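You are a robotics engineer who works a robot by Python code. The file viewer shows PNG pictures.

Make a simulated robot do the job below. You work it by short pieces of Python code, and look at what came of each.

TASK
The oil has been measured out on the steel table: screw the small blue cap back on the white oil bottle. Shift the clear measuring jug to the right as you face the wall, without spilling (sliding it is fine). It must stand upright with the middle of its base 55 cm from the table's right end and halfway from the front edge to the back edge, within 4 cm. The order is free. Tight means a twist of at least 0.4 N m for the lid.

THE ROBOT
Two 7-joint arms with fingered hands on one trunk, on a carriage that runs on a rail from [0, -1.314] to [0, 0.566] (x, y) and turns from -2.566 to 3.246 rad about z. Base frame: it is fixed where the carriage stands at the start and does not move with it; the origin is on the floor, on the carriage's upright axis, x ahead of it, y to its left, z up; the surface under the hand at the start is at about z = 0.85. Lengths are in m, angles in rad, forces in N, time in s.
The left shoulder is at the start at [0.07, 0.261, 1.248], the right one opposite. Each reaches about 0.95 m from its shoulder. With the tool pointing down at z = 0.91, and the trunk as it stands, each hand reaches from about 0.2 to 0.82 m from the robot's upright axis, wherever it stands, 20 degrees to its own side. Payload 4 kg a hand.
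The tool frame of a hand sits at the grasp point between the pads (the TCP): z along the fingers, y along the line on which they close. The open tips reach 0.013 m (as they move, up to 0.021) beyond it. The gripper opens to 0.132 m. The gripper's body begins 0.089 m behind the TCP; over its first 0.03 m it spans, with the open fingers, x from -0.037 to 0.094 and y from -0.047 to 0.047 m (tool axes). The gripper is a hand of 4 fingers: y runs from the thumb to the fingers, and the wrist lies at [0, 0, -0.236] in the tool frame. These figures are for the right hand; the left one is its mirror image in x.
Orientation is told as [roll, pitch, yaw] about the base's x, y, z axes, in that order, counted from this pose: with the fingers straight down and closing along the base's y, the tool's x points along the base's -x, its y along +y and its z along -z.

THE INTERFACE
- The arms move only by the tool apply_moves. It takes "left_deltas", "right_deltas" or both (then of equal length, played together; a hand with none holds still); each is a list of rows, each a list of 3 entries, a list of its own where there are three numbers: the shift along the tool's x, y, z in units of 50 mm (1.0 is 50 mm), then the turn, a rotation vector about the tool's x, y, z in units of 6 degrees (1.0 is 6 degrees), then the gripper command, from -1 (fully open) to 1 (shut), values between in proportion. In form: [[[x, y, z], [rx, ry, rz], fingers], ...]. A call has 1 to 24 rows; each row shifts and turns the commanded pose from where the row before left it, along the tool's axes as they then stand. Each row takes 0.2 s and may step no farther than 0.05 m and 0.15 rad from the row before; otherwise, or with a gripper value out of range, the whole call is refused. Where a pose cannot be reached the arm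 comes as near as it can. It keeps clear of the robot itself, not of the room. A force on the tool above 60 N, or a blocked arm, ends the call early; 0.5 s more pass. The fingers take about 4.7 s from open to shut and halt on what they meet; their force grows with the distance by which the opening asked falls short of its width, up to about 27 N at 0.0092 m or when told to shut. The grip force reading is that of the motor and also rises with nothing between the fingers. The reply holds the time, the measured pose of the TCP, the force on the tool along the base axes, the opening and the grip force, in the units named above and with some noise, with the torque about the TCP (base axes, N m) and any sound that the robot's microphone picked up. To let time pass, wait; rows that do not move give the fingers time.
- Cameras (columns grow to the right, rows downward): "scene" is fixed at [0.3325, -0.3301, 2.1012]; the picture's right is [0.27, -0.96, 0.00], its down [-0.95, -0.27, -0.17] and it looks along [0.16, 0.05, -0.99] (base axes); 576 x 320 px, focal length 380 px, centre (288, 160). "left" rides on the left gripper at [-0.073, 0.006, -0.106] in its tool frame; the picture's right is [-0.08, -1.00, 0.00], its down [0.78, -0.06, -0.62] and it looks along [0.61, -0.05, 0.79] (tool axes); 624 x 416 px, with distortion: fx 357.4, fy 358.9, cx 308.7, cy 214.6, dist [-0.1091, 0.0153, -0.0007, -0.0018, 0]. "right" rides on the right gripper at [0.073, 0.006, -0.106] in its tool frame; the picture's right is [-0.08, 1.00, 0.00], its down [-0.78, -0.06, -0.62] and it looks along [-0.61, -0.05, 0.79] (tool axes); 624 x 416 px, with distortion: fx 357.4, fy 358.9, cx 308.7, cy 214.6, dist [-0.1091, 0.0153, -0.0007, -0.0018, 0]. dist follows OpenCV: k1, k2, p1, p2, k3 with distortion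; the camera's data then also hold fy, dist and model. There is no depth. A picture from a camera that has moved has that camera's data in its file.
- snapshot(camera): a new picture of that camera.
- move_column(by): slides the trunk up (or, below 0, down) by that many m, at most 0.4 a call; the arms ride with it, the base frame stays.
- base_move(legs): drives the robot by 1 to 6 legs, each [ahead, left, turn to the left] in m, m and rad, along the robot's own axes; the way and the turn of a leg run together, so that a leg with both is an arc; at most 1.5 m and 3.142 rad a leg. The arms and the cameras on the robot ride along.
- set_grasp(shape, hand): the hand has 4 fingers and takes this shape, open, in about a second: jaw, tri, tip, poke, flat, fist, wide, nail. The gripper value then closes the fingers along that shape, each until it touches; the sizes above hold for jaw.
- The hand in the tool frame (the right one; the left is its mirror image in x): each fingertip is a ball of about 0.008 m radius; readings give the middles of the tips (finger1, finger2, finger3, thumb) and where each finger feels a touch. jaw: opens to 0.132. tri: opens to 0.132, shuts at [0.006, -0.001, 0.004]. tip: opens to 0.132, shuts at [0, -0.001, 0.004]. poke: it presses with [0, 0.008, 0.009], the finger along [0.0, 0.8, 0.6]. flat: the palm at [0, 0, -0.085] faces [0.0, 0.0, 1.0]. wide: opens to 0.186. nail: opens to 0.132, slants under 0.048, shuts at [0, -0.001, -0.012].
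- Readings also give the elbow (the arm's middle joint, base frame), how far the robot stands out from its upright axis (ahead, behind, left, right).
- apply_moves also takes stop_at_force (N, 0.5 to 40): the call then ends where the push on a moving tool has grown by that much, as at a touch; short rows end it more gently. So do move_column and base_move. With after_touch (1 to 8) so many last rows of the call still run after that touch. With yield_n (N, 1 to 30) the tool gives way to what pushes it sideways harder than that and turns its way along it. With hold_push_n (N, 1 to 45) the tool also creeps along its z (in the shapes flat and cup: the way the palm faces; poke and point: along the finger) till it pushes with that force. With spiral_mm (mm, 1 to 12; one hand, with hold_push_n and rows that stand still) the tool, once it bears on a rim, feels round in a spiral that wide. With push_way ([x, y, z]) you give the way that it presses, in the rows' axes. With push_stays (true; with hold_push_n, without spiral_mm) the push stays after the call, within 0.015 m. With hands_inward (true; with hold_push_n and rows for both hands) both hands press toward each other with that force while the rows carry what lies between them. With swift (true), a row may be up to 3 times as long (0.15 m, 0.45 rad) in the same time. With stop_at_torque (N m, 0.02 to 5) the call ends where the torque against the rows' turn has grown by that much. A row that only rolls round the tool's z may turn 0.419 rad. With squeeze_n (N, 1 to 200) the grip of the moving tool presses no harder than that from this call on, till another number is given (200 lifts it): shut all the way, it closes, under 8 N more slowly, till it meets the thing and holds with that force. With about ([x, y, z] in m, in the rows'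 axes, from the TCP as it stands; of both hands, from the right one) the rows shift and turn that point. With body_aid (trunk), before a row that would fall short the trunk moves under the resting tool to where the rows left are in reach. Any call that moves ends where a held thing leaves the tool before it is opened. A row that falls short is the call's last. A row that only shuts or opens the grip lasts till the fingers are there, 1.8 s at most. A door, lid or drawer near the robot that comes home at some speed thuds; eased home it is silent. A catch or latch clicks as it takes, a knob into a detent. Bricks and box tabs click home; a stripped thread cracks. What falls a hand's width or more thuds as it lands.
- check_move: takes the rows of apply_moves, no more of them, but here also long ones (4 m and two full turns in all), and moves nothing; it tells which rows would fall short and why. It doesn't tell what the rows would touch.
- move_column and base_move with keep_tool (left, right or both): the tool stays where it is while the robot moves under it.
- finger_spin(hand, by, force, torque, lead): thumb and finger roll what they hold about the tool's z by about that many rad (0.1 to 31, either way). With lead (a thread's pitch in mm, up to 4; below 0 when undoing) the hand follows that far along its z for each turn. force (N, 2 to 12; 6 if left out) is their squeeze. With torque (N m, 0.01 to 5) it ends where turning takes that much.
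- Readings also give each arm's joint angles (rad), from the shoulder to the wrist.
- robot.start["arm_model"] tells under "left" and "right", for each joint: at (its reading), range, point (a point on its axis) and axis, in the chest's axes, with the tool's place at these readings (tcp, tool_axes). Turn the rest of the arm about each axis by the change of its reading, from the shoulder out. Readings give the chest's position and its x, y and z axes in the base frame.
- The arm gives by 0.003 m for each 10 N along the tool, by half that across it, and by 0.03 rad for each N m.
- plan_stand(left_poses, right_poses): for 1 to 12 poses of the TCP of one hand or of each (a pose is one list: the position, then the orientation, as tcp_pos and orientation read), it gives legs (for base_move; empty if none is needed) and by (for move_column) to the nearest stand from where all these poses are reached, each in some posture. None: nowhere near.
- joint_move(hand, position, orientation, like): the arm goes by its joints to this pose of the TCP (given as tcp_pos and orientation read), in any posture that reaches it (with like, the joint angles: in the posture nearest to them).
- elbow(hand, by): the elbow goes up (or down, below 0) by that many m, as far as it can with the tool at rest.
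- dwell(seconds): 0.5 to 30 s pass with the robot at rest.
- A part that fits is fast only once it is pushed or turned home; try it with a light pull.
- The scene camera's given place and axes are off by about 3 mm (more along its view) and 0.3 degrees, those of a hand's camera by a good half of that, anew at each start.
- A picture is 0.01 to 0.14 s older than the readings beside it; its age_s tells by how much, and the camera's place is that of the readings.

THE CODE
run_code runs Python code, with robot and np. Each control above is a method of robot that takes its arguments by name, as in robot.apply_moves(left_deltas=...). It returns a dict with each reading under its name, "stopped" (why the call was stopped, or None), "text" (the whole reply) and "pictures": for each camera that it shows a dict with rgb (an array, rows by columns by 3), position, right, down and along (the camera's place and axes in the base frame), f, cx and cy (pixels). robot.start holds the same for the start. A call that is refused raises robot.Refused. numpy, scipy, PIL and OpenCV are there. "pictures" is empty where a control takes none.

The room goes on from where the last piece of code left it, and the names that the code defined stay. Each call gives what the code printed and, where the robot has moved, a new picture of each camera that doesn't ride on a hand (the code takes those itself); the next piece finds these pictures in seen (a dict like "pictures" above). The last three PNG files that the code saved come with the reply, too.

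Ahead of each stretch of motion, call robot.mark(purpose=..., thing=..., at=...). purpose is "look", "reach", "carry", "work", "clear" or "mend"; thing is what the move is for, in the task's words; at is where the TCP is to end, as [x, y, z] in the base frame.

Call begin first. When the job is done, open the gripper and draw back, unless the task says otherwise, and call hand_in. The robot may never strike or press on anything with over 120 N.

Request:
begin()

```text
The code runs in /workdir/runs/start0.
time_s: 0.0
left_tcp_pos: [0.592, 0.04, 1.142]
left_orientation: [0.0, 0.002, 0.0]
left_contact_force: [0.0, -0.1, -0.2]
left_wrist_torque: [0.03, -0.03, 0.0]
left_opening: 0.1317
left_grip_force: 0.1
left_shape: jaw
left_fingertips: [[-0.0227, 0.0744, 0.0056], [0.0005, 0.0746, 0.0055], [0.0238, 0.0742, 0.0049], [-0.0001, -0.0759, 0.0038]]
left_joint angles: [1.529, 0.192, -1.075, 1.194, -1.805, 2.004, -0.63]
left_elbow: [0.442, 0.3044, 1.2462]
right_tcp_pos: [0.5471, -0.3867, 1.1789]
right_orientation: [-0.001, 0.001, 0.001]
right_contact_force: [-0.5, -0.7, -0.3]
right_wrist_torque: [-0.03, 0.01, -0.02]
right_opening: 0.1319
right_grip_force: 0.2
right_shape: jaw
right_fingertips: [[0.0226, 0.0737, 0.0046], [-0.0003, 0.074, 0.0051], [-0.0237, 0.0738, 0.0048], [0.0001, -0.0754, 0.0034]]
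right_joint angles: [1.637, 0.988, -1.189, 1.468, -1.58, 2.011, 2.056]
right_elbow: [0.2992, -0.5548, 1.2748]
trunk travel left (down, up): [-0.725, 0.215]
robot x, y, heading: [0.0022, 0.0014, 0.002]
stands out: [0.699, 0.219, 0.776, 1.524]
chest position: [-0.0004, 0.0001, 1.2483]
chest axes: [[1.0, 0.0, 0.0], [0.0, 1.0, 0.0], [0.0, 0.0, 1.0]]
at 0 s; pictures: scene
```

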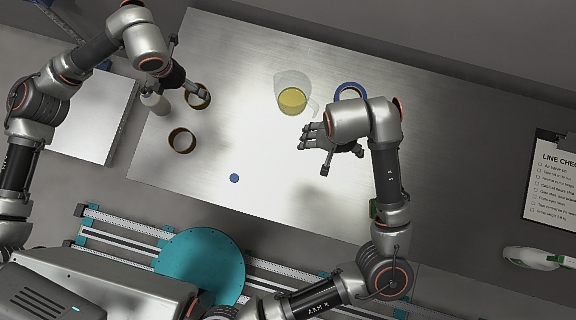

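```python
import numpy as np, cv2
from PIL import Image
print(robot.start.keys())
print(robot.start['arm_model'])
def save(p,name,scale=1,crop=None):
    im=Image.fromarray(p['rgb'] if isinstance(p,dict) else p)
    if crop: im=im.crop(crop)
    im=im.resize((int(im.width*scale),int(im.height*scale)),Image.BICUBIC)
    im.save(name)
P={}
for c in ['scene','left','right']:
    r=robot.snapshot(camera=c)
    p=r['pictures'][c]; P[c]=p
    print(c,{k:v for k,v in p.items() if k!='rgb'})
    save(p,c+'.png',3 if c=='scene' else 2)
print(r['text'])
```

```text
dict_keys(['stopped', 'text', 'time_s', 'left_tcp_pos', 'left_orientation', 'left_contact_force', 'left_wrist_torque', 'left_opening', 'left_grip_force', 'left_shape', 'left_fingertips', 'left_joint angles', 'left_elbow', 'right_tcp_pos', 'right_orientation', 'right_contact_force', 'right_wrist_torque', 'right_opening', 'right_grip_force', 'right_shape', 'right_fingertips', 'right_joint angles', 'right_elbow', 'trunk travel left (down, up)', 'robot x, y, heading', 'stands out', 'chest position', 'chest axes', 'pictures', 'arm_model'])
{'left': {'at': [1.52873, 0.19146, -1.0753, 1.19381, -1.80484, 2.00416, -0.63076], 'range': [[-1.15192, 2.96706], [-0.40143, 2.56563], [-2.56563, 2.56563], [0.03491, 2.51327], [-2.86234, 2.86234], [-2.00713, 2.00713], [-3.00197, 3.00197]], 'point': [[0.07, 0.1879, 0.0], [0.07, 0.261, 0.0], [0.1796, 0.2823, -0.0046], [0.4413, 0.3049, -0.0007], [0.5243, 0.2429, 0.0371], [0.5923, 0.04, 0.1315], [0.5923, 0.04, 0.0765]], 'axis': [[0.0, -1.0, 0.0], [0.042, 0.0, 0.9991], [-0.9808, -0.1904, 0.0412], [0.0535, -0.4667, -0.8828], [-0.5352, 0.733, -0.4199], [0.8077, 0.5897, -0.0001], [0.0, 0.0001, 1.0]], 'slides': [False, False, False, False, False, False, False], 'tcp': [0.5923, 0.04, -0.1049], 'tool_axes':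 [[-1.0, 0.0001, 0.0], [0.0001, 1.0, -0.0001], [0.0, -0.0001, -1.0]]}, 'right': {'at': [1.63747, 0.98698, -1.18857, 1.46747, -1.57882, 2.00992, 2.05635], 'range': [[-1.15192, 2.96706], [-0.40143, 2.56563], [-2.56563, 2.56563], [0.03491, 2.51327], [-2.86234, 2.86234], [-2.00713, 2.00713], [-3.00197, 3.00197]], 'point': [[0.07, -0.188, 0.0], [0.07, -0.2611, 0.0], [0.1315, -0.3543, 0.0041], [0.2983, -0.5559, 0.027], [0.3977, -0.5389, 0.0717], [0.5473, -0.3867, 0.1672], [0.5473, -0.3867, 0.1122]], 'axis': [[0.0, -1.0, 0.0], [0.0667, 0.0, -0.9978], [0.5499, -0.8344, 0.0367], [-0.3724, -0.2056, 0.905], [0.8003, 0.4226, 0.4253], [-0.4669, 0.8843, -0.0001], [0.0002, -0.0001, -1.0]], 'slides': [False, False, False, False, False, False, False], 'tcp': [0.5473, -0.3867, -0.0691], 'tool_axes': [[-1.0, -0.0003, -0.0002], [-0.0003, 1.0, -0.0001], [0.0002, -0.0001, -1.0]]}}
scene {'position': array([ 0.3325, -0.3301,  2.1012]), 'right': array([ 0.2712, -0.9625,  0.    ]), 'down': array([-0.9484, -0.2673, -0.1705]), 'along': array([ 0.1641,  0.0462, -0.9854]), 'f': 380.2, 'cx': 288.0, 'cy': 160.0, 'age_s': 0.098}
left {'position': array([0.6659, 0.046 , 1.25  ]), 'right': array([ 0.078 , -0.9969, -0.001 ]), 'down': array([-0.7845, -0.062 ,  0.6171]), 'along': array([-0.6153, -0.0474, -0.7869]), 'f': 357.4, 'cx': 308.7, 'cy': 214.6, 'fy': 358.9, 'dist': array([-0.1091,  0.0153, -0.0007, -0.0018,  0.    ]), 'model': 'radial', 'age_s': 0.026}
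right {'position': array([ 0.4735, -0.3811,  1.285 ]), 'right': array([ 7.610e-02,  9.971e-01, -4.000e-04]), 'down': array([ 0.7849, -0.0597,  0.6167]), 'along': array([ 0.615 , -0.0473, -0.7872]), 'f': 357.4, 'cx': 308.7, 'cy': 214.6, 'fy': 358.9, 'dist': array([-0.1091,  0.0153, -0.0007, -0.0018,  0.    ]), 'model': 'radial', 'age_s': 0.02}
taken
at 0 s; pictures: scene.png, left.png, right.png
```

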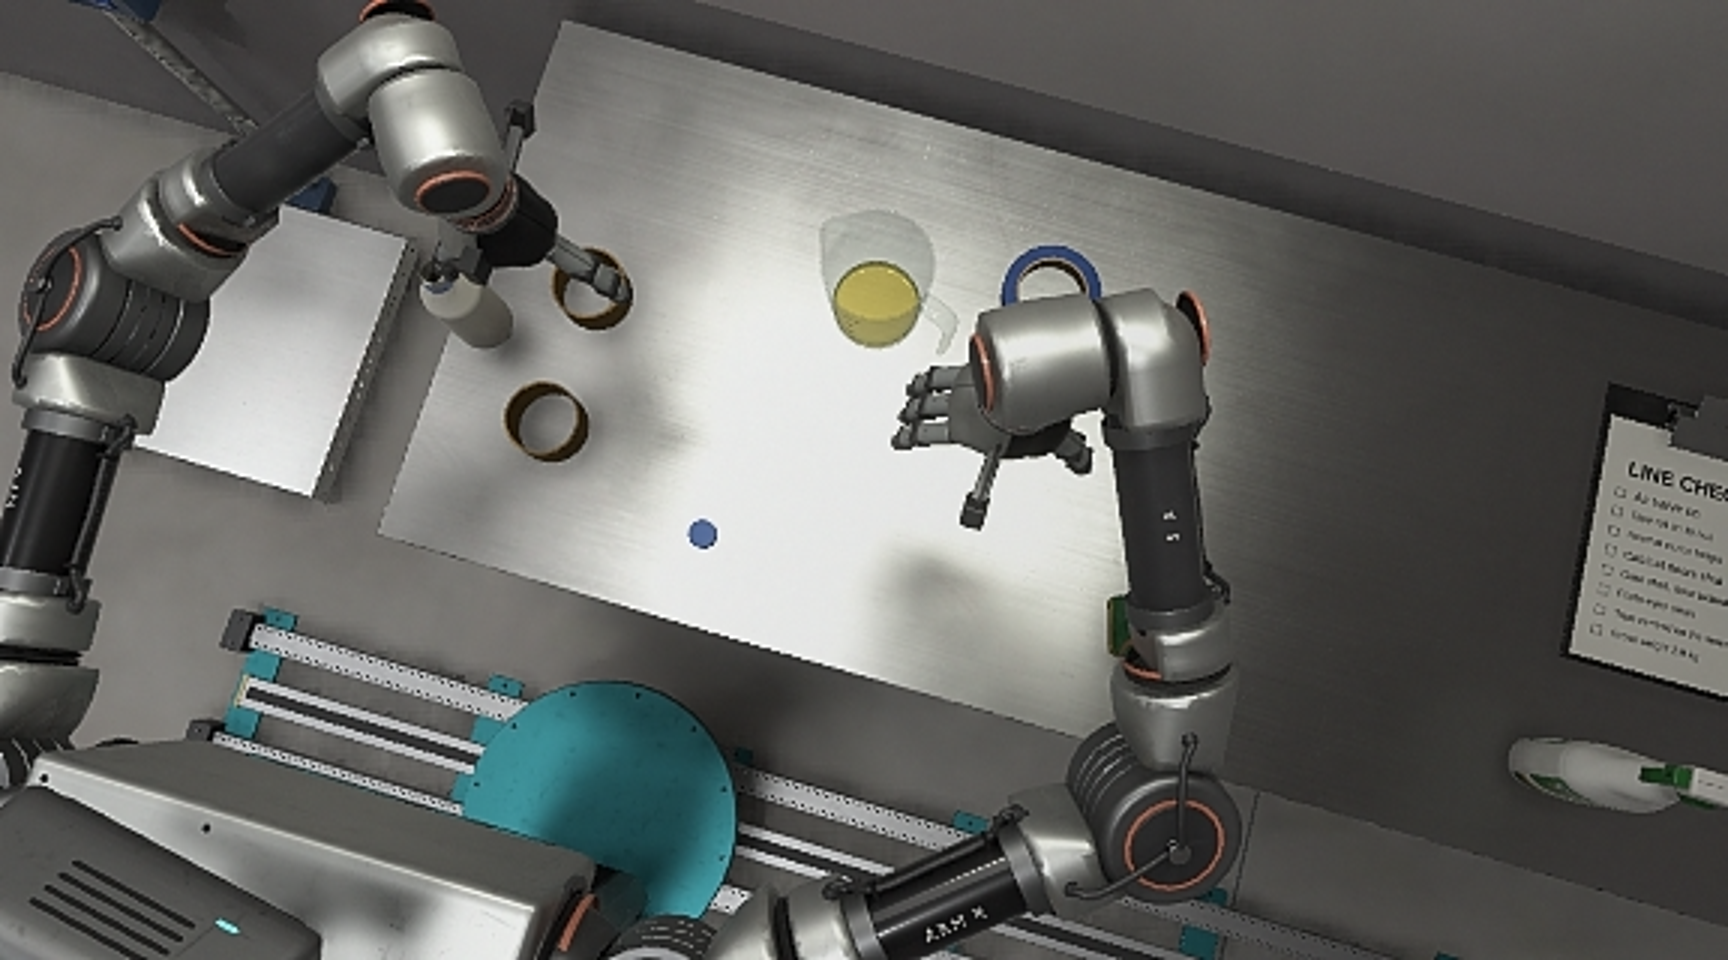

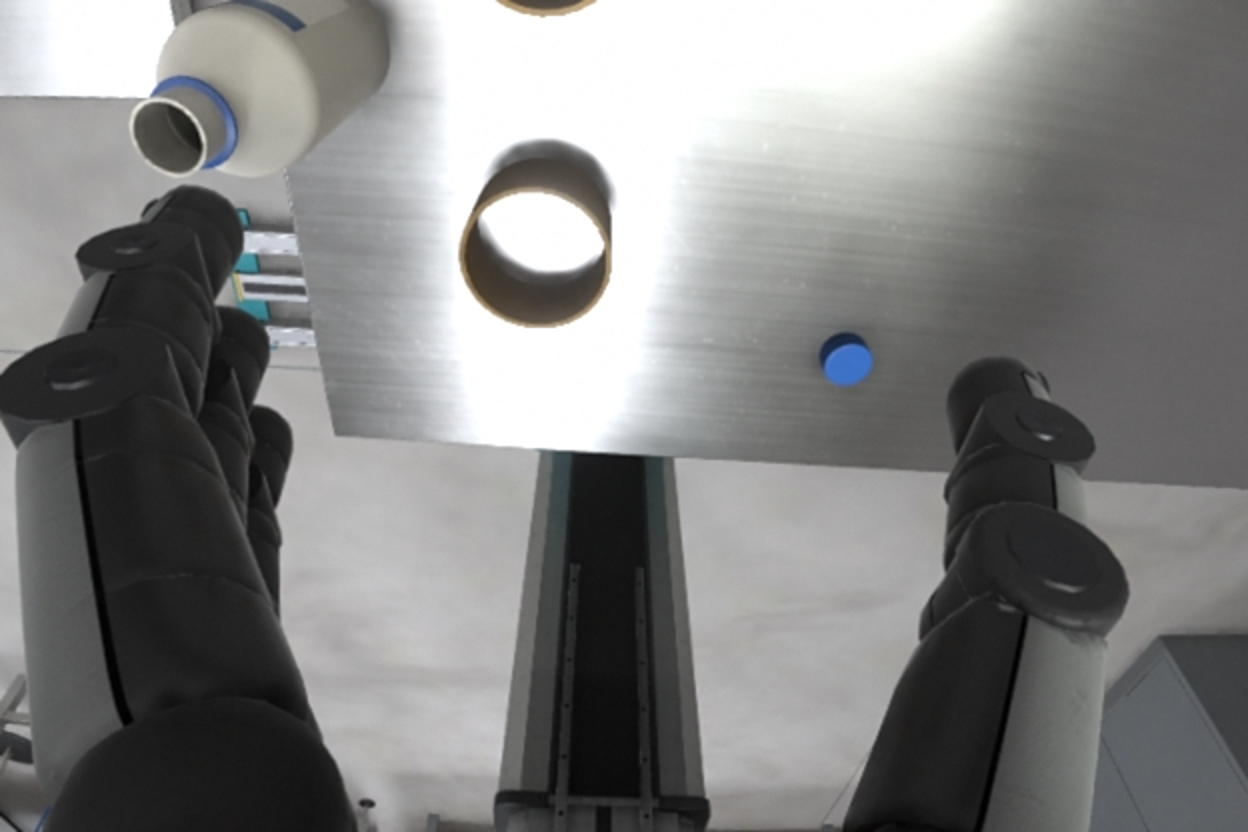

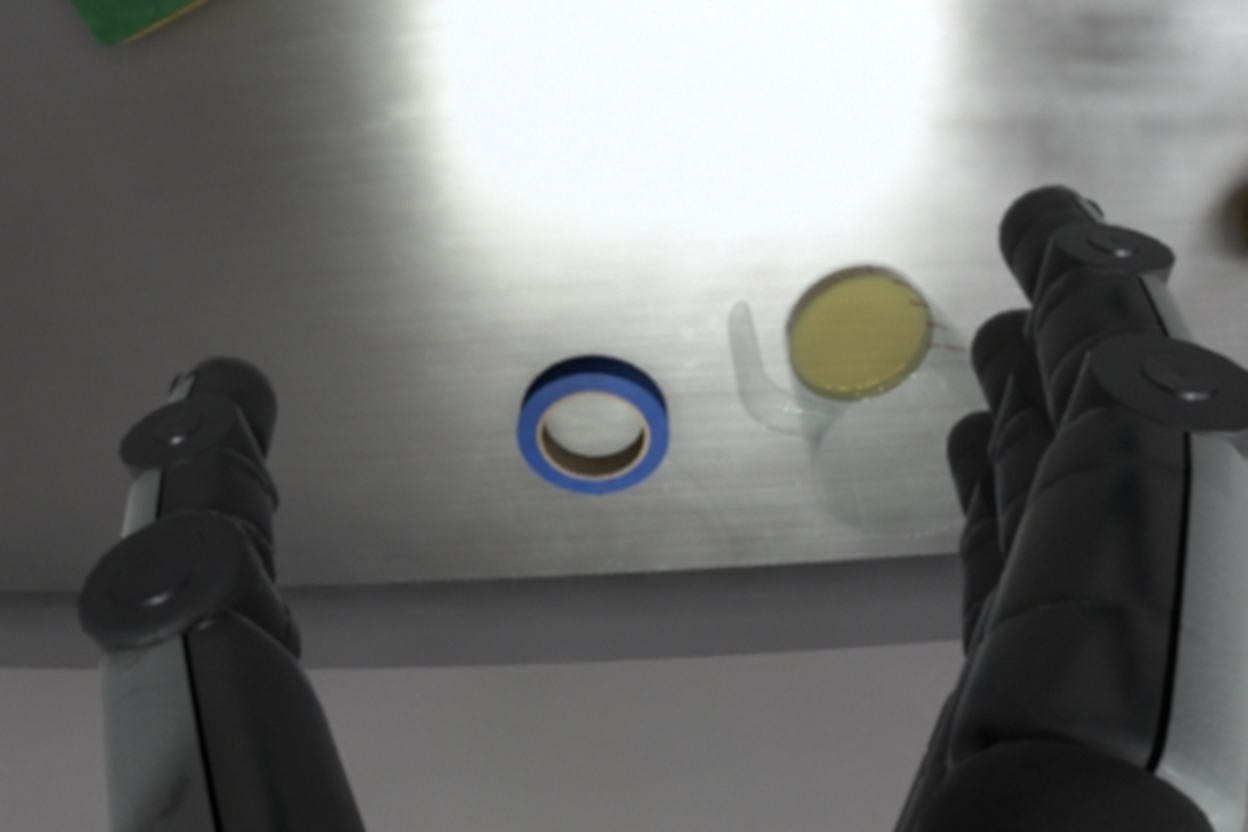

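```python
from scipy.spatial.transform import Rotation as Rot
from PIL import ImageDraw
def Kof(p):
    return np.array([[p['f'],0,p['cx']],[0,p.get('fy',p['f']),p['cy']],[0,0,1.]]), np.array(p.get('dist',np.zeros(5)),float)
def Rof(p): return np.array([p['right'],p['down'],p['along']])
def ray(p,u,v):
    K,d=Kof(p)
    n=cv2.undistortPointsIter(np.array([[[u,v]]],float),K,d,None,None,(3,50,1e-9))[0,0]
    w=Rof(p).T@np.array([n[0],n[1],1]); return np.array(p['position']),w/np.linalg.norm(w)
def onz(p,u,v,z):
    o,w=ray(p,u,v); return o+w*(z-o[2])/w[2]
def proj(p,X):
    X=np.atleast_2d(X).astype(float); K,d=Kof(p)
    c=(X-np.array(p['position']))@Rof(p).T
    x=c[:,0]/c[:,2]; y=c[:,1]/c[:,2]; r2=x*x+y*y
    k=1+d[0]*r2+d[1]*r2*r2
    xd=x*k+2*d[2]*x*y+d[3]*(r2+2*x*x); yd=y*k+d[2]*(r2+2*y*y)+2*d[3]*x*y
    uv=np.stack([K[0,0]*xd+K[0,2],K[1,1]*yd+K[1,2]],1)
    uv[c[:,2]<=0]=-1e4
    return uv
def tri(*obs):
    A=np.zeros((3,3));b=np.zeros(3);rs=[]
    for p,u,v in obs:
        o,w=ray(p,u,v);M=np.eye(3)-np.outer(w,w);A+=M;b+=M@o;rs.append((o,M))
    X=np.linalg.solve(A,b); return X,[round(float(np.linalg.norm(M@(X-o))),4) for o,M in rs]
def rect(p,z,xr=(0.1,1.0),yr=(-1.6,0.4),res=0.00125,name='rect.png',gain=1):
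    xs=np.arange(xr[1],xr[0],-res); ys=np.arange(yr[1],yr[0],-res)
    Y,X=np.meshgrid(ys,xs)
    uv=proj(p,np.stack([X.ravel(),Y.ravel(),np.full(X.size,z)],1)).astype(np.float32)
    im=cv2.remap(p['rgb'],uv[:,0].reshape(X.shape),uv[:,1].reshape(X.shape),cv2.INTER_CUBIC)
    im=(255*(im/255.)**(1/gain)).astype(np.uint8)
    im=Image.fromarray(im);d=ImageDraw.Draw(im)
    for x in np.arange(np.ceil(xr[0]*10)/10,xr[1],0.1):
        for y in np.arange(np.ceil(yr[0]*10)/10,yr[1],0.1):
            u=(yr[1]-y)/res;v=(xr[1]-x)/res
            d.line([u-3,v,u+3,v],fill='red');d.line([u,v-3,u,v+3],fill='red')
        d.text((2,(xr[1]-x)/res),'%.1f'%x,fill='red')
    for y in np.arange(np.ceil(yr[0]*10)/10,yr[1],0.1): d.text(((yr[1]-y)/res,2),'%.1f'%y,fill='red')
    im.save(name)
np.set_printoptions(precision=4,suppress=True,linewidth=160)
S,L,R_=P['scene'],P['left'],P['right']
print('corner',tri((S,378/3-.5,535/3-.5),(L,335/2-.5,435/2-.5)))
print('cap top',tri((S,702.5/3-.5,534/3-.5),(L,848/2-.5,364/2-.5)))
for u,v in [(378,535),(563,20),(1728,332),(1260,793),(1728,922),(1080,738)]:
    print(u,v,onz(S,u/3-.5,v/3-.5,0.85))
rect(S,0.85,gain=1.5)
save(S,'s1.png',8,(120,60,260,190))
save(S,'s2.png',8,(255,55,395,185))
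```

```text
corner (array([0.3371, 0.2258, 0.8563]), [0.0017, 0.0017])
cap top (array([ 0.4339, -0.1181,  0.8711]), [0.0004, 0.0004])
378 535 [0.3372 0.2304 0.85  ]
563 20 [0.9823 0.2292 0.85  ]
1728 332 [ 0.9736 -1.1701  0.85  ]
1260 793 [ 0.3312 -0.7662  0.85  ]
1728 922 [ 0.336  -1.2642  0.85  ]
1080 738 [ 0.3347 -0.5683  0.85  ]
at 0 s; pictures: rect.png, s1.png, s2.png
```

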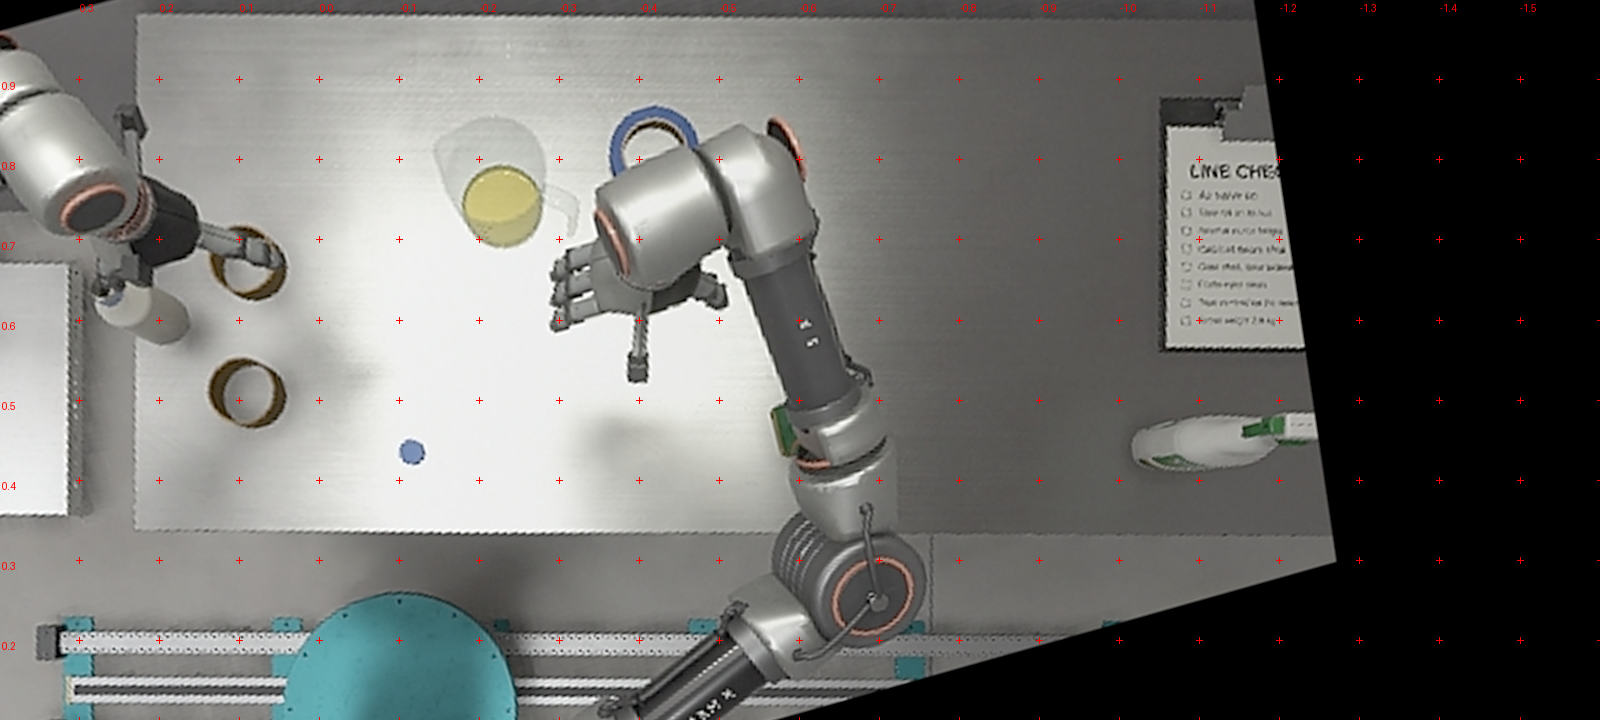

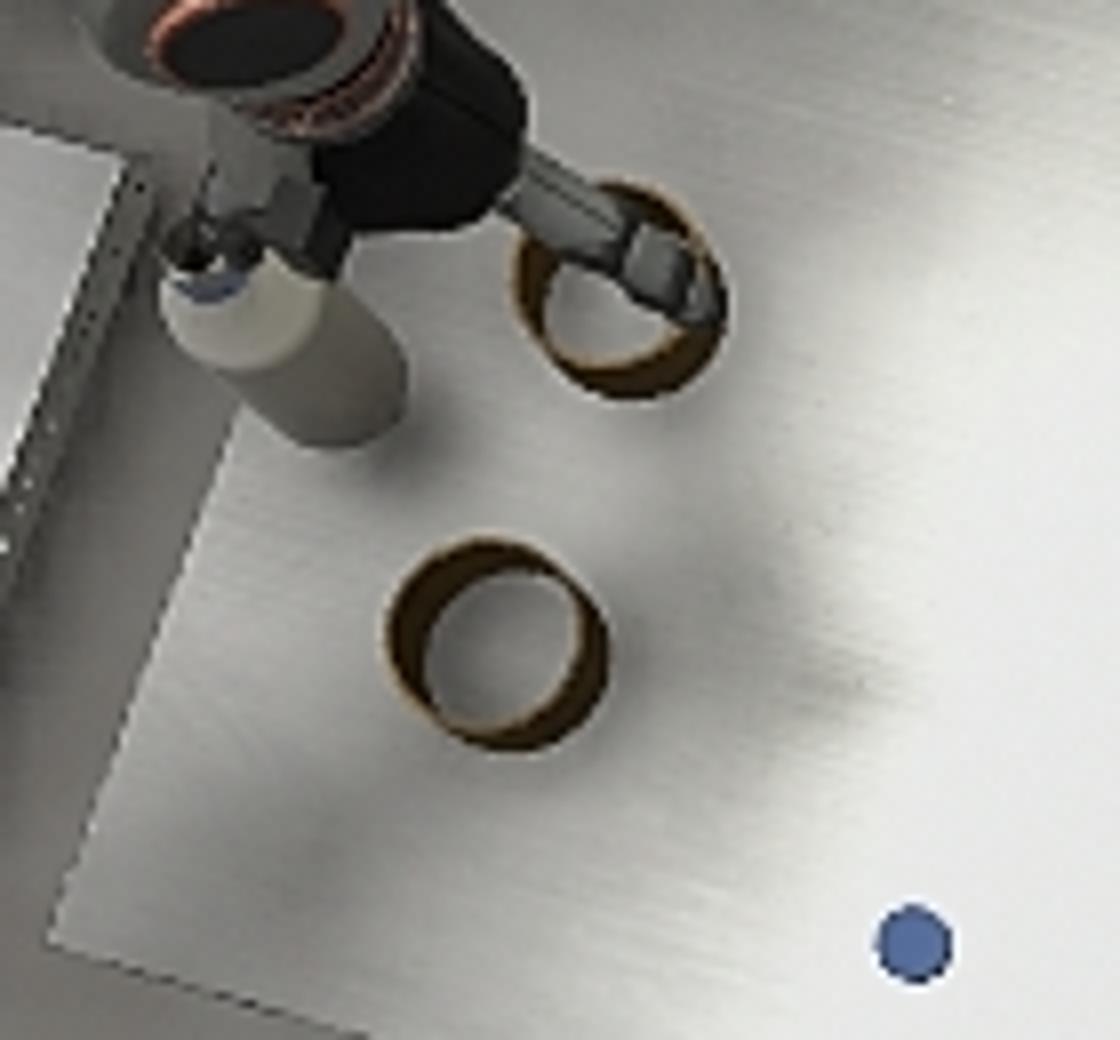

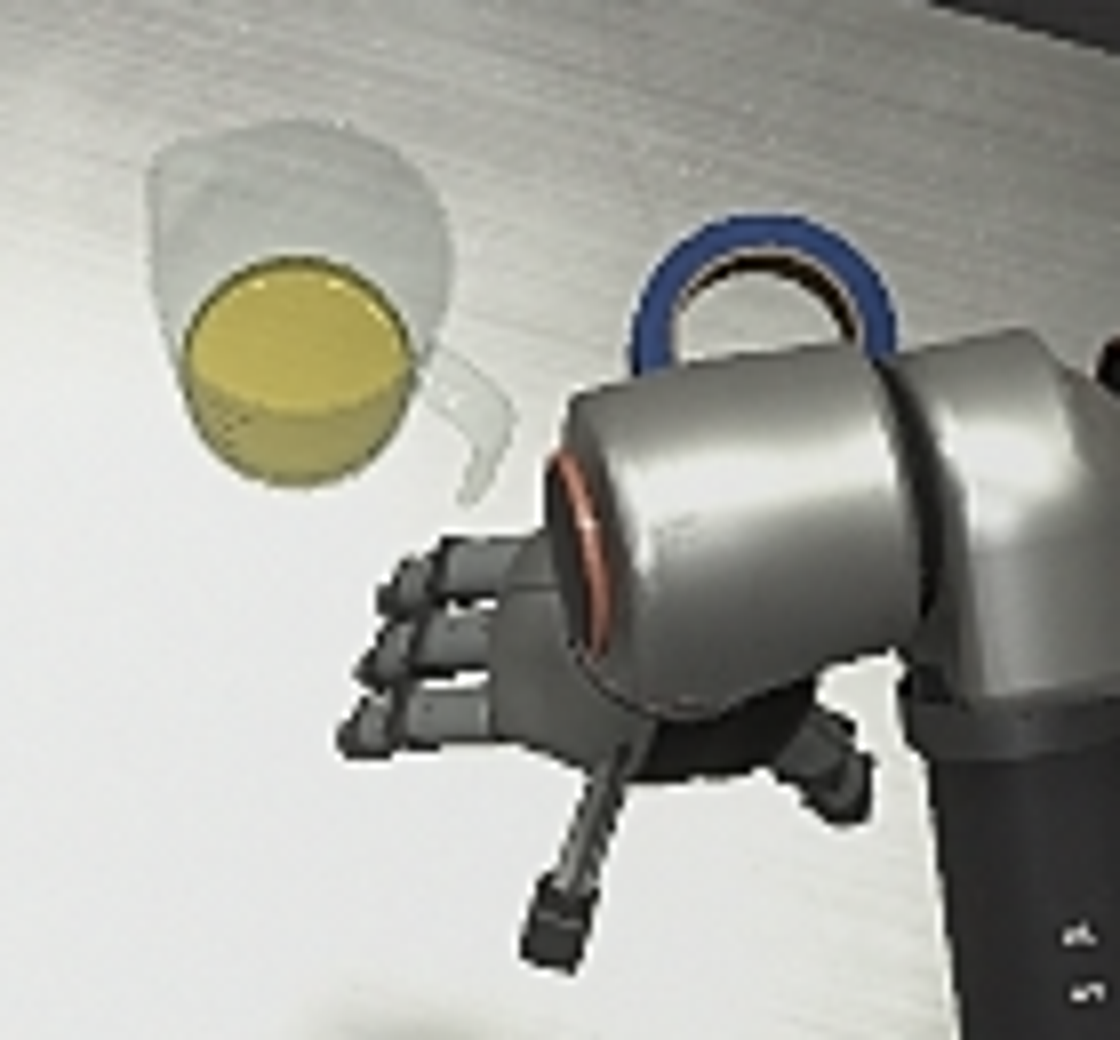

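```python
save(L,'l1.png',7,(40,0,220,120))
save(L,'l2.png',16,(395,155,455,205))
save(R_,'r1.png',6,(345,115,515,285))
```

```text
at 0 s; pictures: l1.png, l2.png, r1.png
```

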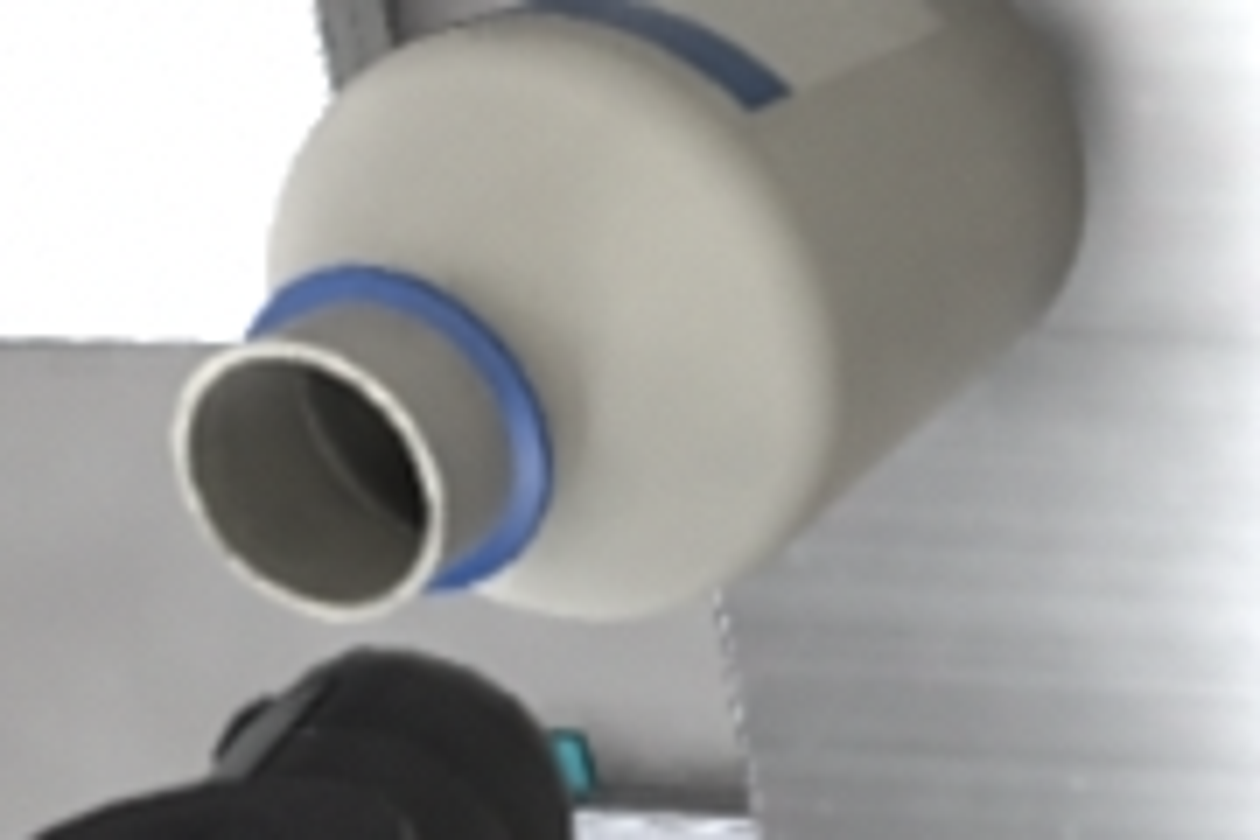

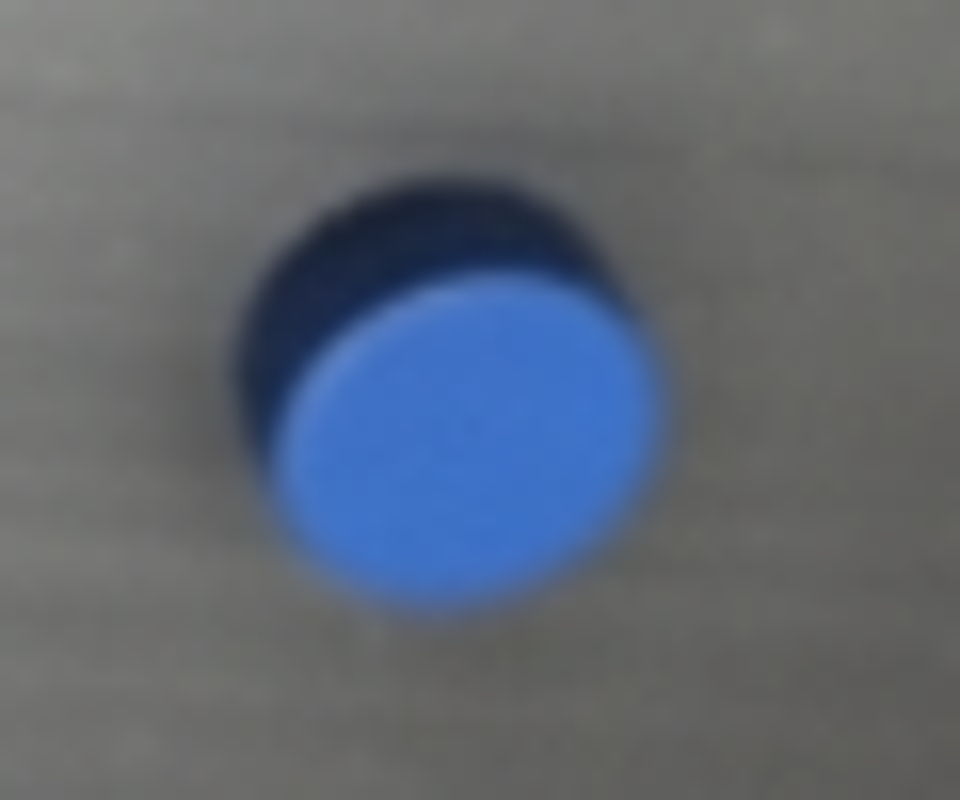

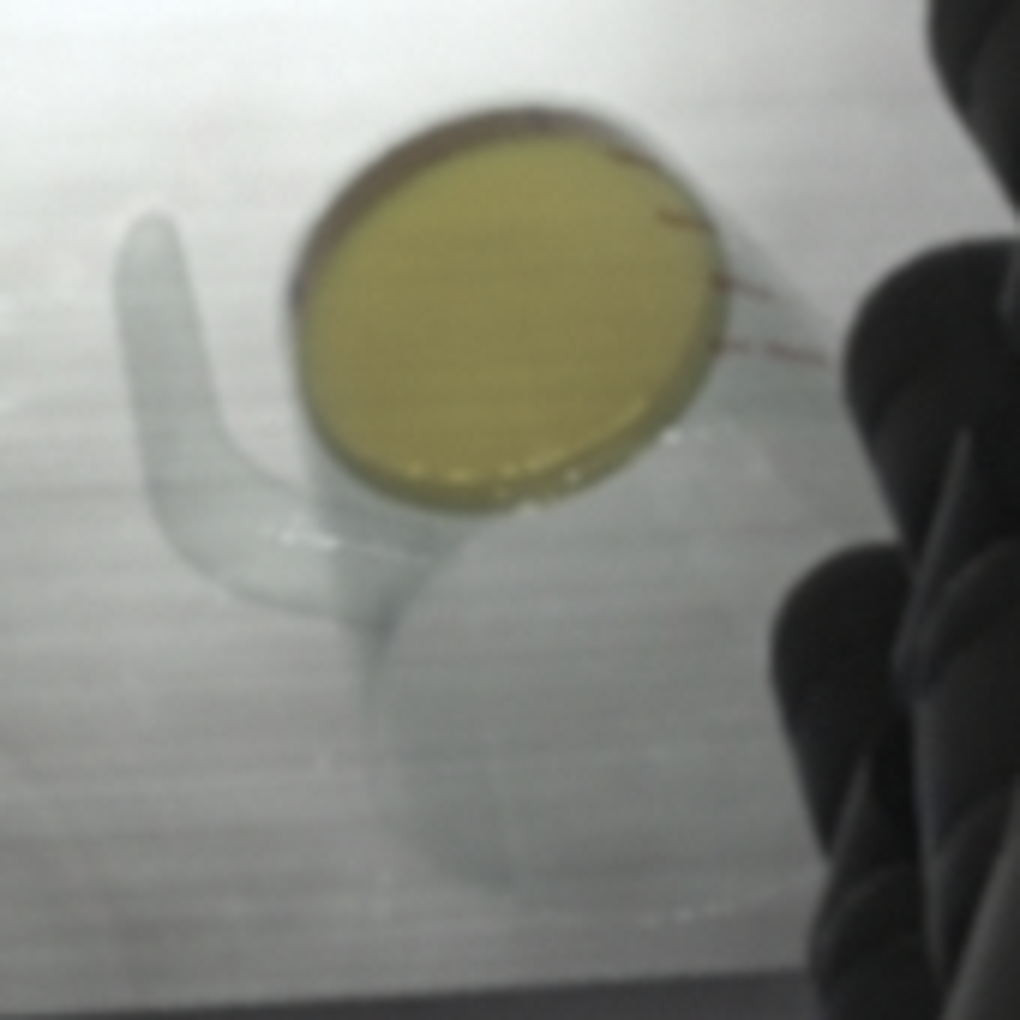

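```python
from scipy.optimize import least_squares
def px(pts,scale,off): return [(off[0]+u/scale-.5,off[1]+v/scale-.5) for u,v in pts]
def circ(p,pts,z):
    Q=np.array([onz(p,u,v,z)[:2] for u,v in pts])
    f=lambda a: np.linalg.norm(Q-a[:2],axis=1)-a[2]
    s=least_squares(f,[*Q.mean(0),0.03]); return s.x, np.abs(s.fun).max()
neck=px([(170,430),(200,365),(270,338),(350,362),(410,420),(445,510),(420,590),(345,622),(270,600),(200,530)],7,(40,0))
ring=px([(248,335),(290,285),(355,263),(440,290),(510,360),(553,460),(525,550),(445,592)],7,(40,0))
baseL=px([(1040,30),(1075,100),(1086,190),(1070,270),(1040,320)],7,(40,0))
shL=px([(266,260),(300,150),(400,45),(520,15),(700,130),(800,270),(835,400),(810,520),(720,590),(610,620)],7,(40,0))
baseS=px([(380,315),(402,345),(409,380),(395,420),(360,442),(325,446),(290,432)],8,(120,60))
shS=px([(160,295),(172,335),(205,362),(245,372),(290,355),(318,320),(325,285)],8,(120,60))
print('baseS',circ(S,baseS,0.853)); print('baseL',circ(L,baseL,0.853))
for z in [0.97,0.99,1.0,1.01,1.02,1.03,1.04,1.05,1.06]:
    print(z,'neck',circ(L,neck,z)[0],'ring',circ(L,ring,z)[0],'shL',circ(L,shL,z)[0],'shS',circ(S,shS,z)[0])
capT=px([(272,470),(310,370),(400,295),(510,268),(610,300),(668,400),(630,510),(540,585),(440,612),(330,575)],16,(395,155))
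capB=px([(235,380),(265,290),(340,210),(450,175),(540,195),(590,250)],16,(395,155))
print('capB',circ(L,capB,0.85))
for z in [0.862,0.866,0.87,0.874]: print(z,circ(L,capT,z),onz(S,120+914/8-.5,60+944/8-.5,z))
# jug
oilS=px([(183,365),(215,290),(298,254),(380,288),(415,365)],8,(255,55))
jbS=px([(200,430),(240,474),(298,490),(355,474),(395,430)],8,(255,55))
rimS=px([(240,128),(305,118),(390,148),(440,205),(454,265),(435,335),(370,398),(300,414),(230,397),(175,345)],8,(255,55))
oilR=px([(298,370),(340,465),(460,516),(590,485),(690,405),(730,290)],6,(345,115))
jbR=px([(288,300),(330,205),(420,130),(530,103),(610,122)],6,(345,115))
rimR=px([(365,720),(390,635),(470,535),(570,478),(675,435),(410,840),(510,900),(660,920),(780,895)],6,(345,115))
print('jb',circ(S,jbS,.852),circ(R_,jbR,.852))
for z in [.87,.88,.89,.9]: print('oil',z,circ(S,oilS,z)[0],circ(R_,oilR,z)[0])
for z in [.96,.98,.99,1.0,1.01]: print('rim',z,circ(S,rimS,z)[0],circ(R_,rimR,z)[0])
print('handle tip',tri((S,*px([(466,500)],8,(255,55))[0]),(R_,*px([(152,215)],6,(345,115))[0])))
print('handle bend',tri((S,*px([(500,415)],8,(255,55))[0]),(R_,*px([(195,520)],6,(345,115))[0])))
print('spout',onz(S,*px([(152,162)],8,(255,55))[0],0.99))
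print('cart',[ (z,onz(S,315/3,497/3,z),onz(L,0,48,z),onz(L,70,49,z),onz(L,86,3,z)) for z in (0.3,0.5,0.6,0.7,0.8)])
```

```text
baseS (array([0.6017, 0.1939, 0.0312]), np.float64(0.0009531955170161838))
baseL (array([0.5943, 0.191 , 0.0332]), np.float64(0.0001839806749207376))
0.97 neck [0.5786 0.2179 0.016 ] ring [0.5845 0.2062 0.0179] shL [0.5951 0.1859 0.0312] shS [0.5988 0.1911 0.0319]
0.99 neck [0.5848 0.2057 0.0148] ring [0.5903 0.1947 0.0166] shL [0.6002 0.1759 0.029 ] shS [0.5941 0.1819 0.0314]
1.0 neck [0.588  0.1995 0.0142] ring [0.5932 0.189  0.016 ] shL [0.6027 0.1709 0.0279] shS [0.5918 0.1773 0.0311]
1.01 neck [0.5911 0.1934 0.0137] ring [0.5961 0.1833 0.0154] shL [0.6052 0.1659 0.0267] shS [0.5894 0.1727 0.0308]
1.02 neck [0.5942 0.1872 0.0131] ring [0.599  0.1776 0.0147] shL [0.6078 0.1609 0.0256] shS [0.5871 0.1681 0.0305]
1.03 neck [0.5973 0.1811 0.0125] ring [0.6019 0.1719 0.0141] shL [0.6103 0.1559 0.0245] shS [0.5847 0.1634 0.0302]
1.04 neck [0.6004 0.175  0.012 ] ring [0.6048 0.1661 0.0134] shL [0.6128 0.1509 0.0234] shS [0.5824 0.1588 0.03  ]
1.05 neck [0.6036 0.1688 0.0114] ring [0.6077 0.1604 0.0128] shL [0.6154 0.1459 0.0223] shS [0.58   0.1542 0.0297]
1.06 neck [0.6067 0.1627 0.0108] ring [0.6107 0.1547 0.0122] shL [0.6179 0.141  0.0212] shS [0.5776 0.1496 0.0294]
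capB (array([ 0.4299, -0.1216,  0.0154]), np.float64(0.00048094655407220424))
0.862 (array([ 0.4277, -0.1231,  0.0163]), np.float64(0.0003842959423568104)) [ 0.4345 -0.1165  0.862 ]
0.866 (array([ 0.4301, -0.1214,  0.0161]), np.float64(0.0003803341289480358)) [ 0.4342 -0.1172  0.866 ]
0.87 (array([ 0.4326, -0.1196,  0.016 ]), np.float64(0.00037637231553528175)) [ 0.4338 -0.1178  0.87  ]
0.874 (array([ 0.435 , -0.1179,  0.0158]), np.float64(0.00037241050210381)) [ 0.4335 -0.1185  0.874 ]
jb (array([ 0.7352, -0.2297,  0.0459]), np.float64(1.8499319576738282e-05)) (array([ 0.734 , -0.2351,  0.0482]), np.float64(0.000340468556104645))
oil 0.87 [ 0.7386 -0.2293  0.0489] [ 0.7348 -0.2349  0.0495]
oil 0.88 [ 0.7353 -0.2301  0.0485] [ 0.7285 -0.2384  0.0483]
oil 0.89 [ 0.732  -0.2309  0.0481] [ 0.7222 -0.2419  0.0471]
oil 0.9 [ 0.7287 -0.2317  0.0477] [ 0.7159 -0.2455  0.046 ]
rim 0.96 [ 0.749  -0.2259  0.0607] [ 0.7655 -0.217   0.0672]
rim 0.98 [ 0.7417 -0.2278  0.0596] [ 0.7475 -0.2271  0.063 ]
rim 0.99 [ 0.738  -0.2287  0.0591] [ 0.7385 -0.2322  0.061 ]
rim 1.0 [ 0.7344 -0.2296  0.0586] [ 0.7295 -0.2372  0.0589]
rim 1.01 [ 0.7307 -0.2305  0.058 ] [ 0.7206 -0.2422  0.0568]
handle tip (array([ 0.7077, -0.314 ,  0.8506]), [0.002, 0.002])
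handle bend (array([ 0.711 , -0.3203,  0.9624]), [0.0028, 0.0028])
spout [ 0.7624 -0.1625  0.99  ]
cart [(0.3, array([0.3679, 0.5915, 0.3   ]), array([0.4213, 0.857 , 0.3   ]), array([0.4205, 0.6535, 0.3   ]), array([0.5324, 0.5813, 0.3   ])), (0.5, array([0.364 , 0.4892, 0.5   ]), array([0.4728, 0.6863, 0.5   ]), array([0.4722, 0.5256, 0.5   ]), array([0.5605, 0.4686, 0.5   ])), (0.6, array([0.362, 0.438, 0.6  ]), array([0.4985, 0.6009, 0.6   ]), array([0.498 , 0.4616, 0.6   ]), array([0.5746, 0.4123, 0.6   ])), (0.7, array([0.3601, 0.3868, 0.7   ]), array([0.5243, 0.5155, 0.7   ]), array([0.5238, 0.3977, 0.7   ]), array([0.5886, 0.3559, 0.7   ])), (0.8, array([0.3581, 0.3357, 0.8   ]), array([0.55  , 0.4302, 0.8   ]), array([0.5497, 0.3338, 0.8   ]), array([0.6027, 0.2996, 0.8   ]))]
at 0 s; pictures: none, as the robot has not moved
```

```python
R0=np.diag([-1.,1,-1])
def Rori(o): return Rot.from_euler('xyz',o).as_matrix()@R0
def oriR(R): return Rot.from_matrix(R@R0.T).as_euler('xyz')
def Rz(a): return Rot.from_rotvec([0,0,a]).as_matrix()
last=robot.start
def pose(h,r=None):
    r=r or last
    return np.array(r[h+'_tcp_pos'],float),Rori(r[h+'_orientation'])
def rows_from(poses,gs):
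    out=[]
    for (p0,Ra),(p1,Rb),g in zip(poses[:-1],poses[1:],gs):
        d=Ra.T@(p1-p0)/0.05; w=Rot.from_matrix(Ra.T@Rb).as_rotvec()/np.deg2rad(6)
        out.append([d.tolist(),w.tolist(),float(np.clip(g,-1,1))])
    return out
def ease(n,a=0.25):
    t=(np.arange(n)+.5)/n; v=np.minimum(1,np.minimum(t,1-t)/a); s=np.r_[0,np.cumsum(v)]; return s/s[-1]
def bez(pts,s):
    pts=[np.array(p,float) for p in pts]
    while len(pts)>1: pts=[a*(1-s)+b*s for a,b in zip(pts[:-1],pts[1:])]
    return pts[0]
def path(h,ctrl,R1=None,n=10,rotvec=None,a=0.25,start=None):
    p0,Ra=start or pose(h)
    if rotvec is None:
        rotvec=np.zeros(3) if R1 is None else Rot.from_matrix(R1@Ra.T).as_rotvec()
    return [(bez([p0]+list(ctrl),s),Rot.from_rotvec(np.array(rotvec)*s).as_matrix()@Ra) for s in ease(n,a)]
def mx(rows): return max(np.linalg.norm(r[0])*.05 for r in rows),max(np.linalg.norm(r[1])*np.deg2rad(6) for r in rows)
def show(r,hs=('left','right')):
    global last
    last=r
    print('t',r['time_s'],'stopped',r['stopped'],'base',r.get('robot x, y, heading'),'chest',r.get('chest position'))
    for k,v in r.items():
        if any(k.startswith(h) for h in hs) or k not in robot.start: print(' ',k,v if not isinstance(v,np.ndarray) else v.tolist())
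def snap(c):
    return robot.snapshot(camera=c)['pictures'][c]
AM=robot.start['arm_model']
def fk(h,q):
    m=AM[h];T=np.eye(4);pts=[]
    for i in range(7):
        p=np.array(m['point'][i]);ax=np.array(m['axis'][i]);ax=ax/np.linalg.norm(ax)
        pts.append((T@np.r_[p,1])[:3])
        Rr=Rot.from_rotvec(ax*(q[i]-m['at'][i])).as_matrix();M=np.eye(4);M[:3,:3]=Rr;M[:3,3]=p-Rr@p;T=T@M
    return (T@np.r_[m['tcp'],1])[:3],T[:3,:3]@np.array(m['tool_axes']).T,np.array(pts)
JUG=np.array([0.735,-0.232]); YJ=np.deg2rad(252)
ps=path('right',[[0.70,-0.26,1.16],[*JUG,1.06]],n=32,rotvec=[0,0,YJ],a=0.07)
rows=rows_from(ps,[-1]*32);print(mx(rows))
ps2=ps[::2]
print(robot.check_move(right_deltas=rows_from(ps2+[(np.r_[JUG,0.965],ps[-1][1]),(np.r_[JUG,1.03],ps[-1][1]),(np.r_[0.657,-0.3,1.03],ps[-1][1])],[-1]*19))['text'])
```

```text
(np.float64(0.012940678735524867), np.float64(0.14766238851405303))
every row is in reach
right fingertips at the last pose, as now bent (base frame): [[0.735, -0.301, 1.025], [0.728, -0.323, 1.025], [0.721, -0.345, 1.025], [0.586, -0.277, 1.026]]
at 0 s; pictures: scene
```

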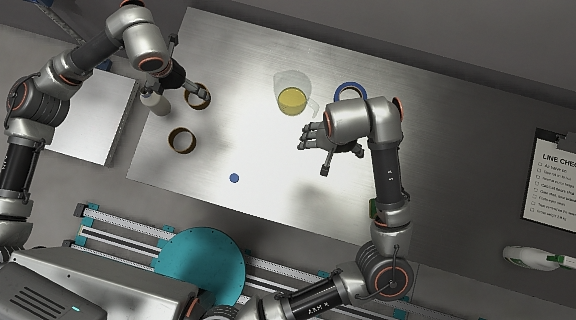

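```python
YJ=np.deg2rad(254)
robot.mark(purpose='reach',thing='clear measuring jug',at=[0.735,-0.232,0.968])
r=robot.set_grasp(shape='wide',hand='right'); show(r,('right',))
ps=path('right',[[0.70,-0.26,1.17],[*JUG,1.065]],n=24,rotvec=[0,0,YJ],a=0.15)
rows=rows_from(ps,[-1]*24);print(mx(rows))
r=robot.apply_moves(right_deltas=rows,swift=True); show(r,('right',))
print(r['pictures'].keys())
R1=snap('right'); save(R1,'r1.png',2)
```

```text
t 0.9 stopped None base [0.0022, 0.0014, 0.002] chest [-0.0004, 0.0001, 1.2483]
  right_tcp_pos [0.5471, -0.3867, 1.1789]
  right_orientation [-0.001, 0.001, 0.001]
  right_contact_force [-1.0, -0.4, -0.2]
  right_wrist_torque [0.05, -0.01, 0.0]
  right_opening 0.1851
  right_grip_force 0.0
  right_shape wide
  right_fingertips [[0.0231, 0.101, -0.0125], [0.0003, 0.1006, -0.0121], [-0.0229, 0.1011, -0.0115], [-0.0008, -0.101, -0.0147]]
  right_joint angles [1.637, 0.986, -1.189, 1.468, -1.58, 2.011, 2.056]
  right_elbow [0.2992, -0.5548, 1.2748]
(np.float64(0.01771866501796684), np.float64(0.21683818859016582))
t 6.2 stopped None base [0.0022, 0.0014, 0.002] chest [-0.0004, 0.0, 1.2483]
  right_tcp_pos [0.7355, -0.2326, 1.0655]
  right_orientation [0.004, 0.002, -1.851]
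  right_contact_force [-0.7, 0.9, -0.4]
  right_wrist_torque [-0.02, -0.01, -0.02]
  right_opening 0.185
  right_grip_force 0.0
  right_shape wide
  right_fingertips [[0.0231, 0.101, -0.0125], [0.0003, 0.1006, -0.0121], [-0.0229, 0.1011, -0.0115], [-0.0001, -0.1025, -0.0162]]
  right_joint angles [1.63, 0.354, -1.504, 0.651, -1.607, 1.663, -2.566]
  right_elbow [0.4315, -0.3615, 1.2686]
  right joints allow a turn about the tool's z of [5.585, -0.349]
dict_keys([])
at 6 s; pictures: scene, r1.png
```

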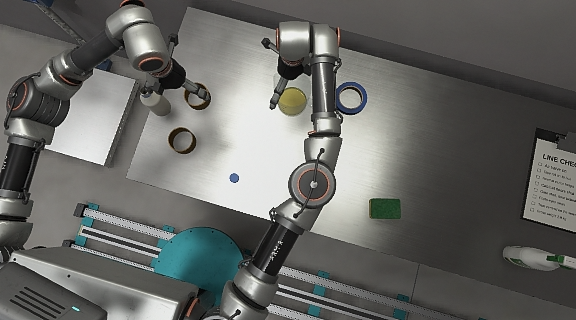

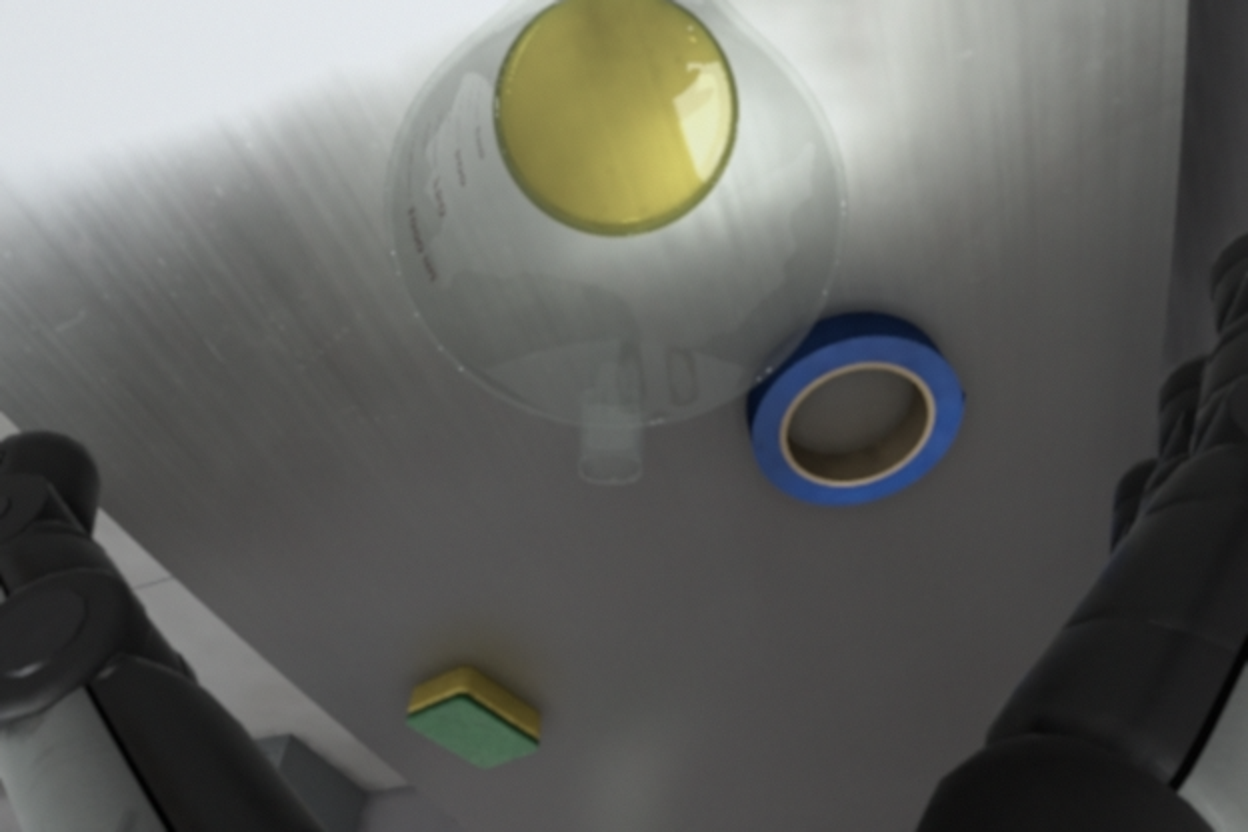

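```python
rim1=px([(386,210),(398,140),(440,68),(395,280),(440,350),(500,398),(560,421),(660,424),(720,404),(828,295),(847,205),(832,130),(790,62)],2,(0,0))
oil1=px([(495,105),(515,40),(520,190),(570,227),(615,237),(680,220),(725,170),(739,110),(715,35)],2,(0,0))
for z in [.985,.99,.995,1.0,1.005]: print(z,circ(R1,rim1,z))
for z in [.87,.875,.88]: print(z,circ(R1,oil1,z))
for u,v in [(1188,10),(1170,280),(10,418),(110,518),(400,775)]: print(onz(R1,u/2-.5,v/2-.5,.85))
print(seen.keys()); S1=seen['scene']; rect(S1,0.85,gain=1.5)
```

```text
0.985 (array([ 0.7323, -0.2407,  0.0639]), np.float64(0.0008720184946518911))
0.99 (array([ 0.733 , -0.2387,  0.0622]), np.float64(0.0008487522597195596))
0.995 (array([ 0.7338, -0.2367,  0.0605]), np.float64(0.000825486024666186))
1.0 (array([ 0.7345, -0.2347,  0.0588]), np.float64(0.0008022197895358532))
1.005 (array([ 0.7352, -0.2326,  0.0571]), np.float64(0.0007789535545190962))
0.87 (array([ 0.7342, -0.2368,  0.05  ]), np.float64(0.00040642623270618905))
0.875 (array([ 0.7346, -0.2356,  0.0492]), np.float64(0.000399706222185027))
0.88 (array([ 0.7351, -0.2345,  0.0484]), np.float64(0.00039298621174347487))
[ 0.9818 -0.2746  0.85  ]
[ 0.9817 -0.41    0.85  ]
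[ 0.3314 -0.261   0.85  ]
[ 0.3295 -0.3496  0.85  ]
[ 0.3298 -0.7191  0.85  ]
dict_keys(['scene'])
at 6 s; pictures: rect.png
```

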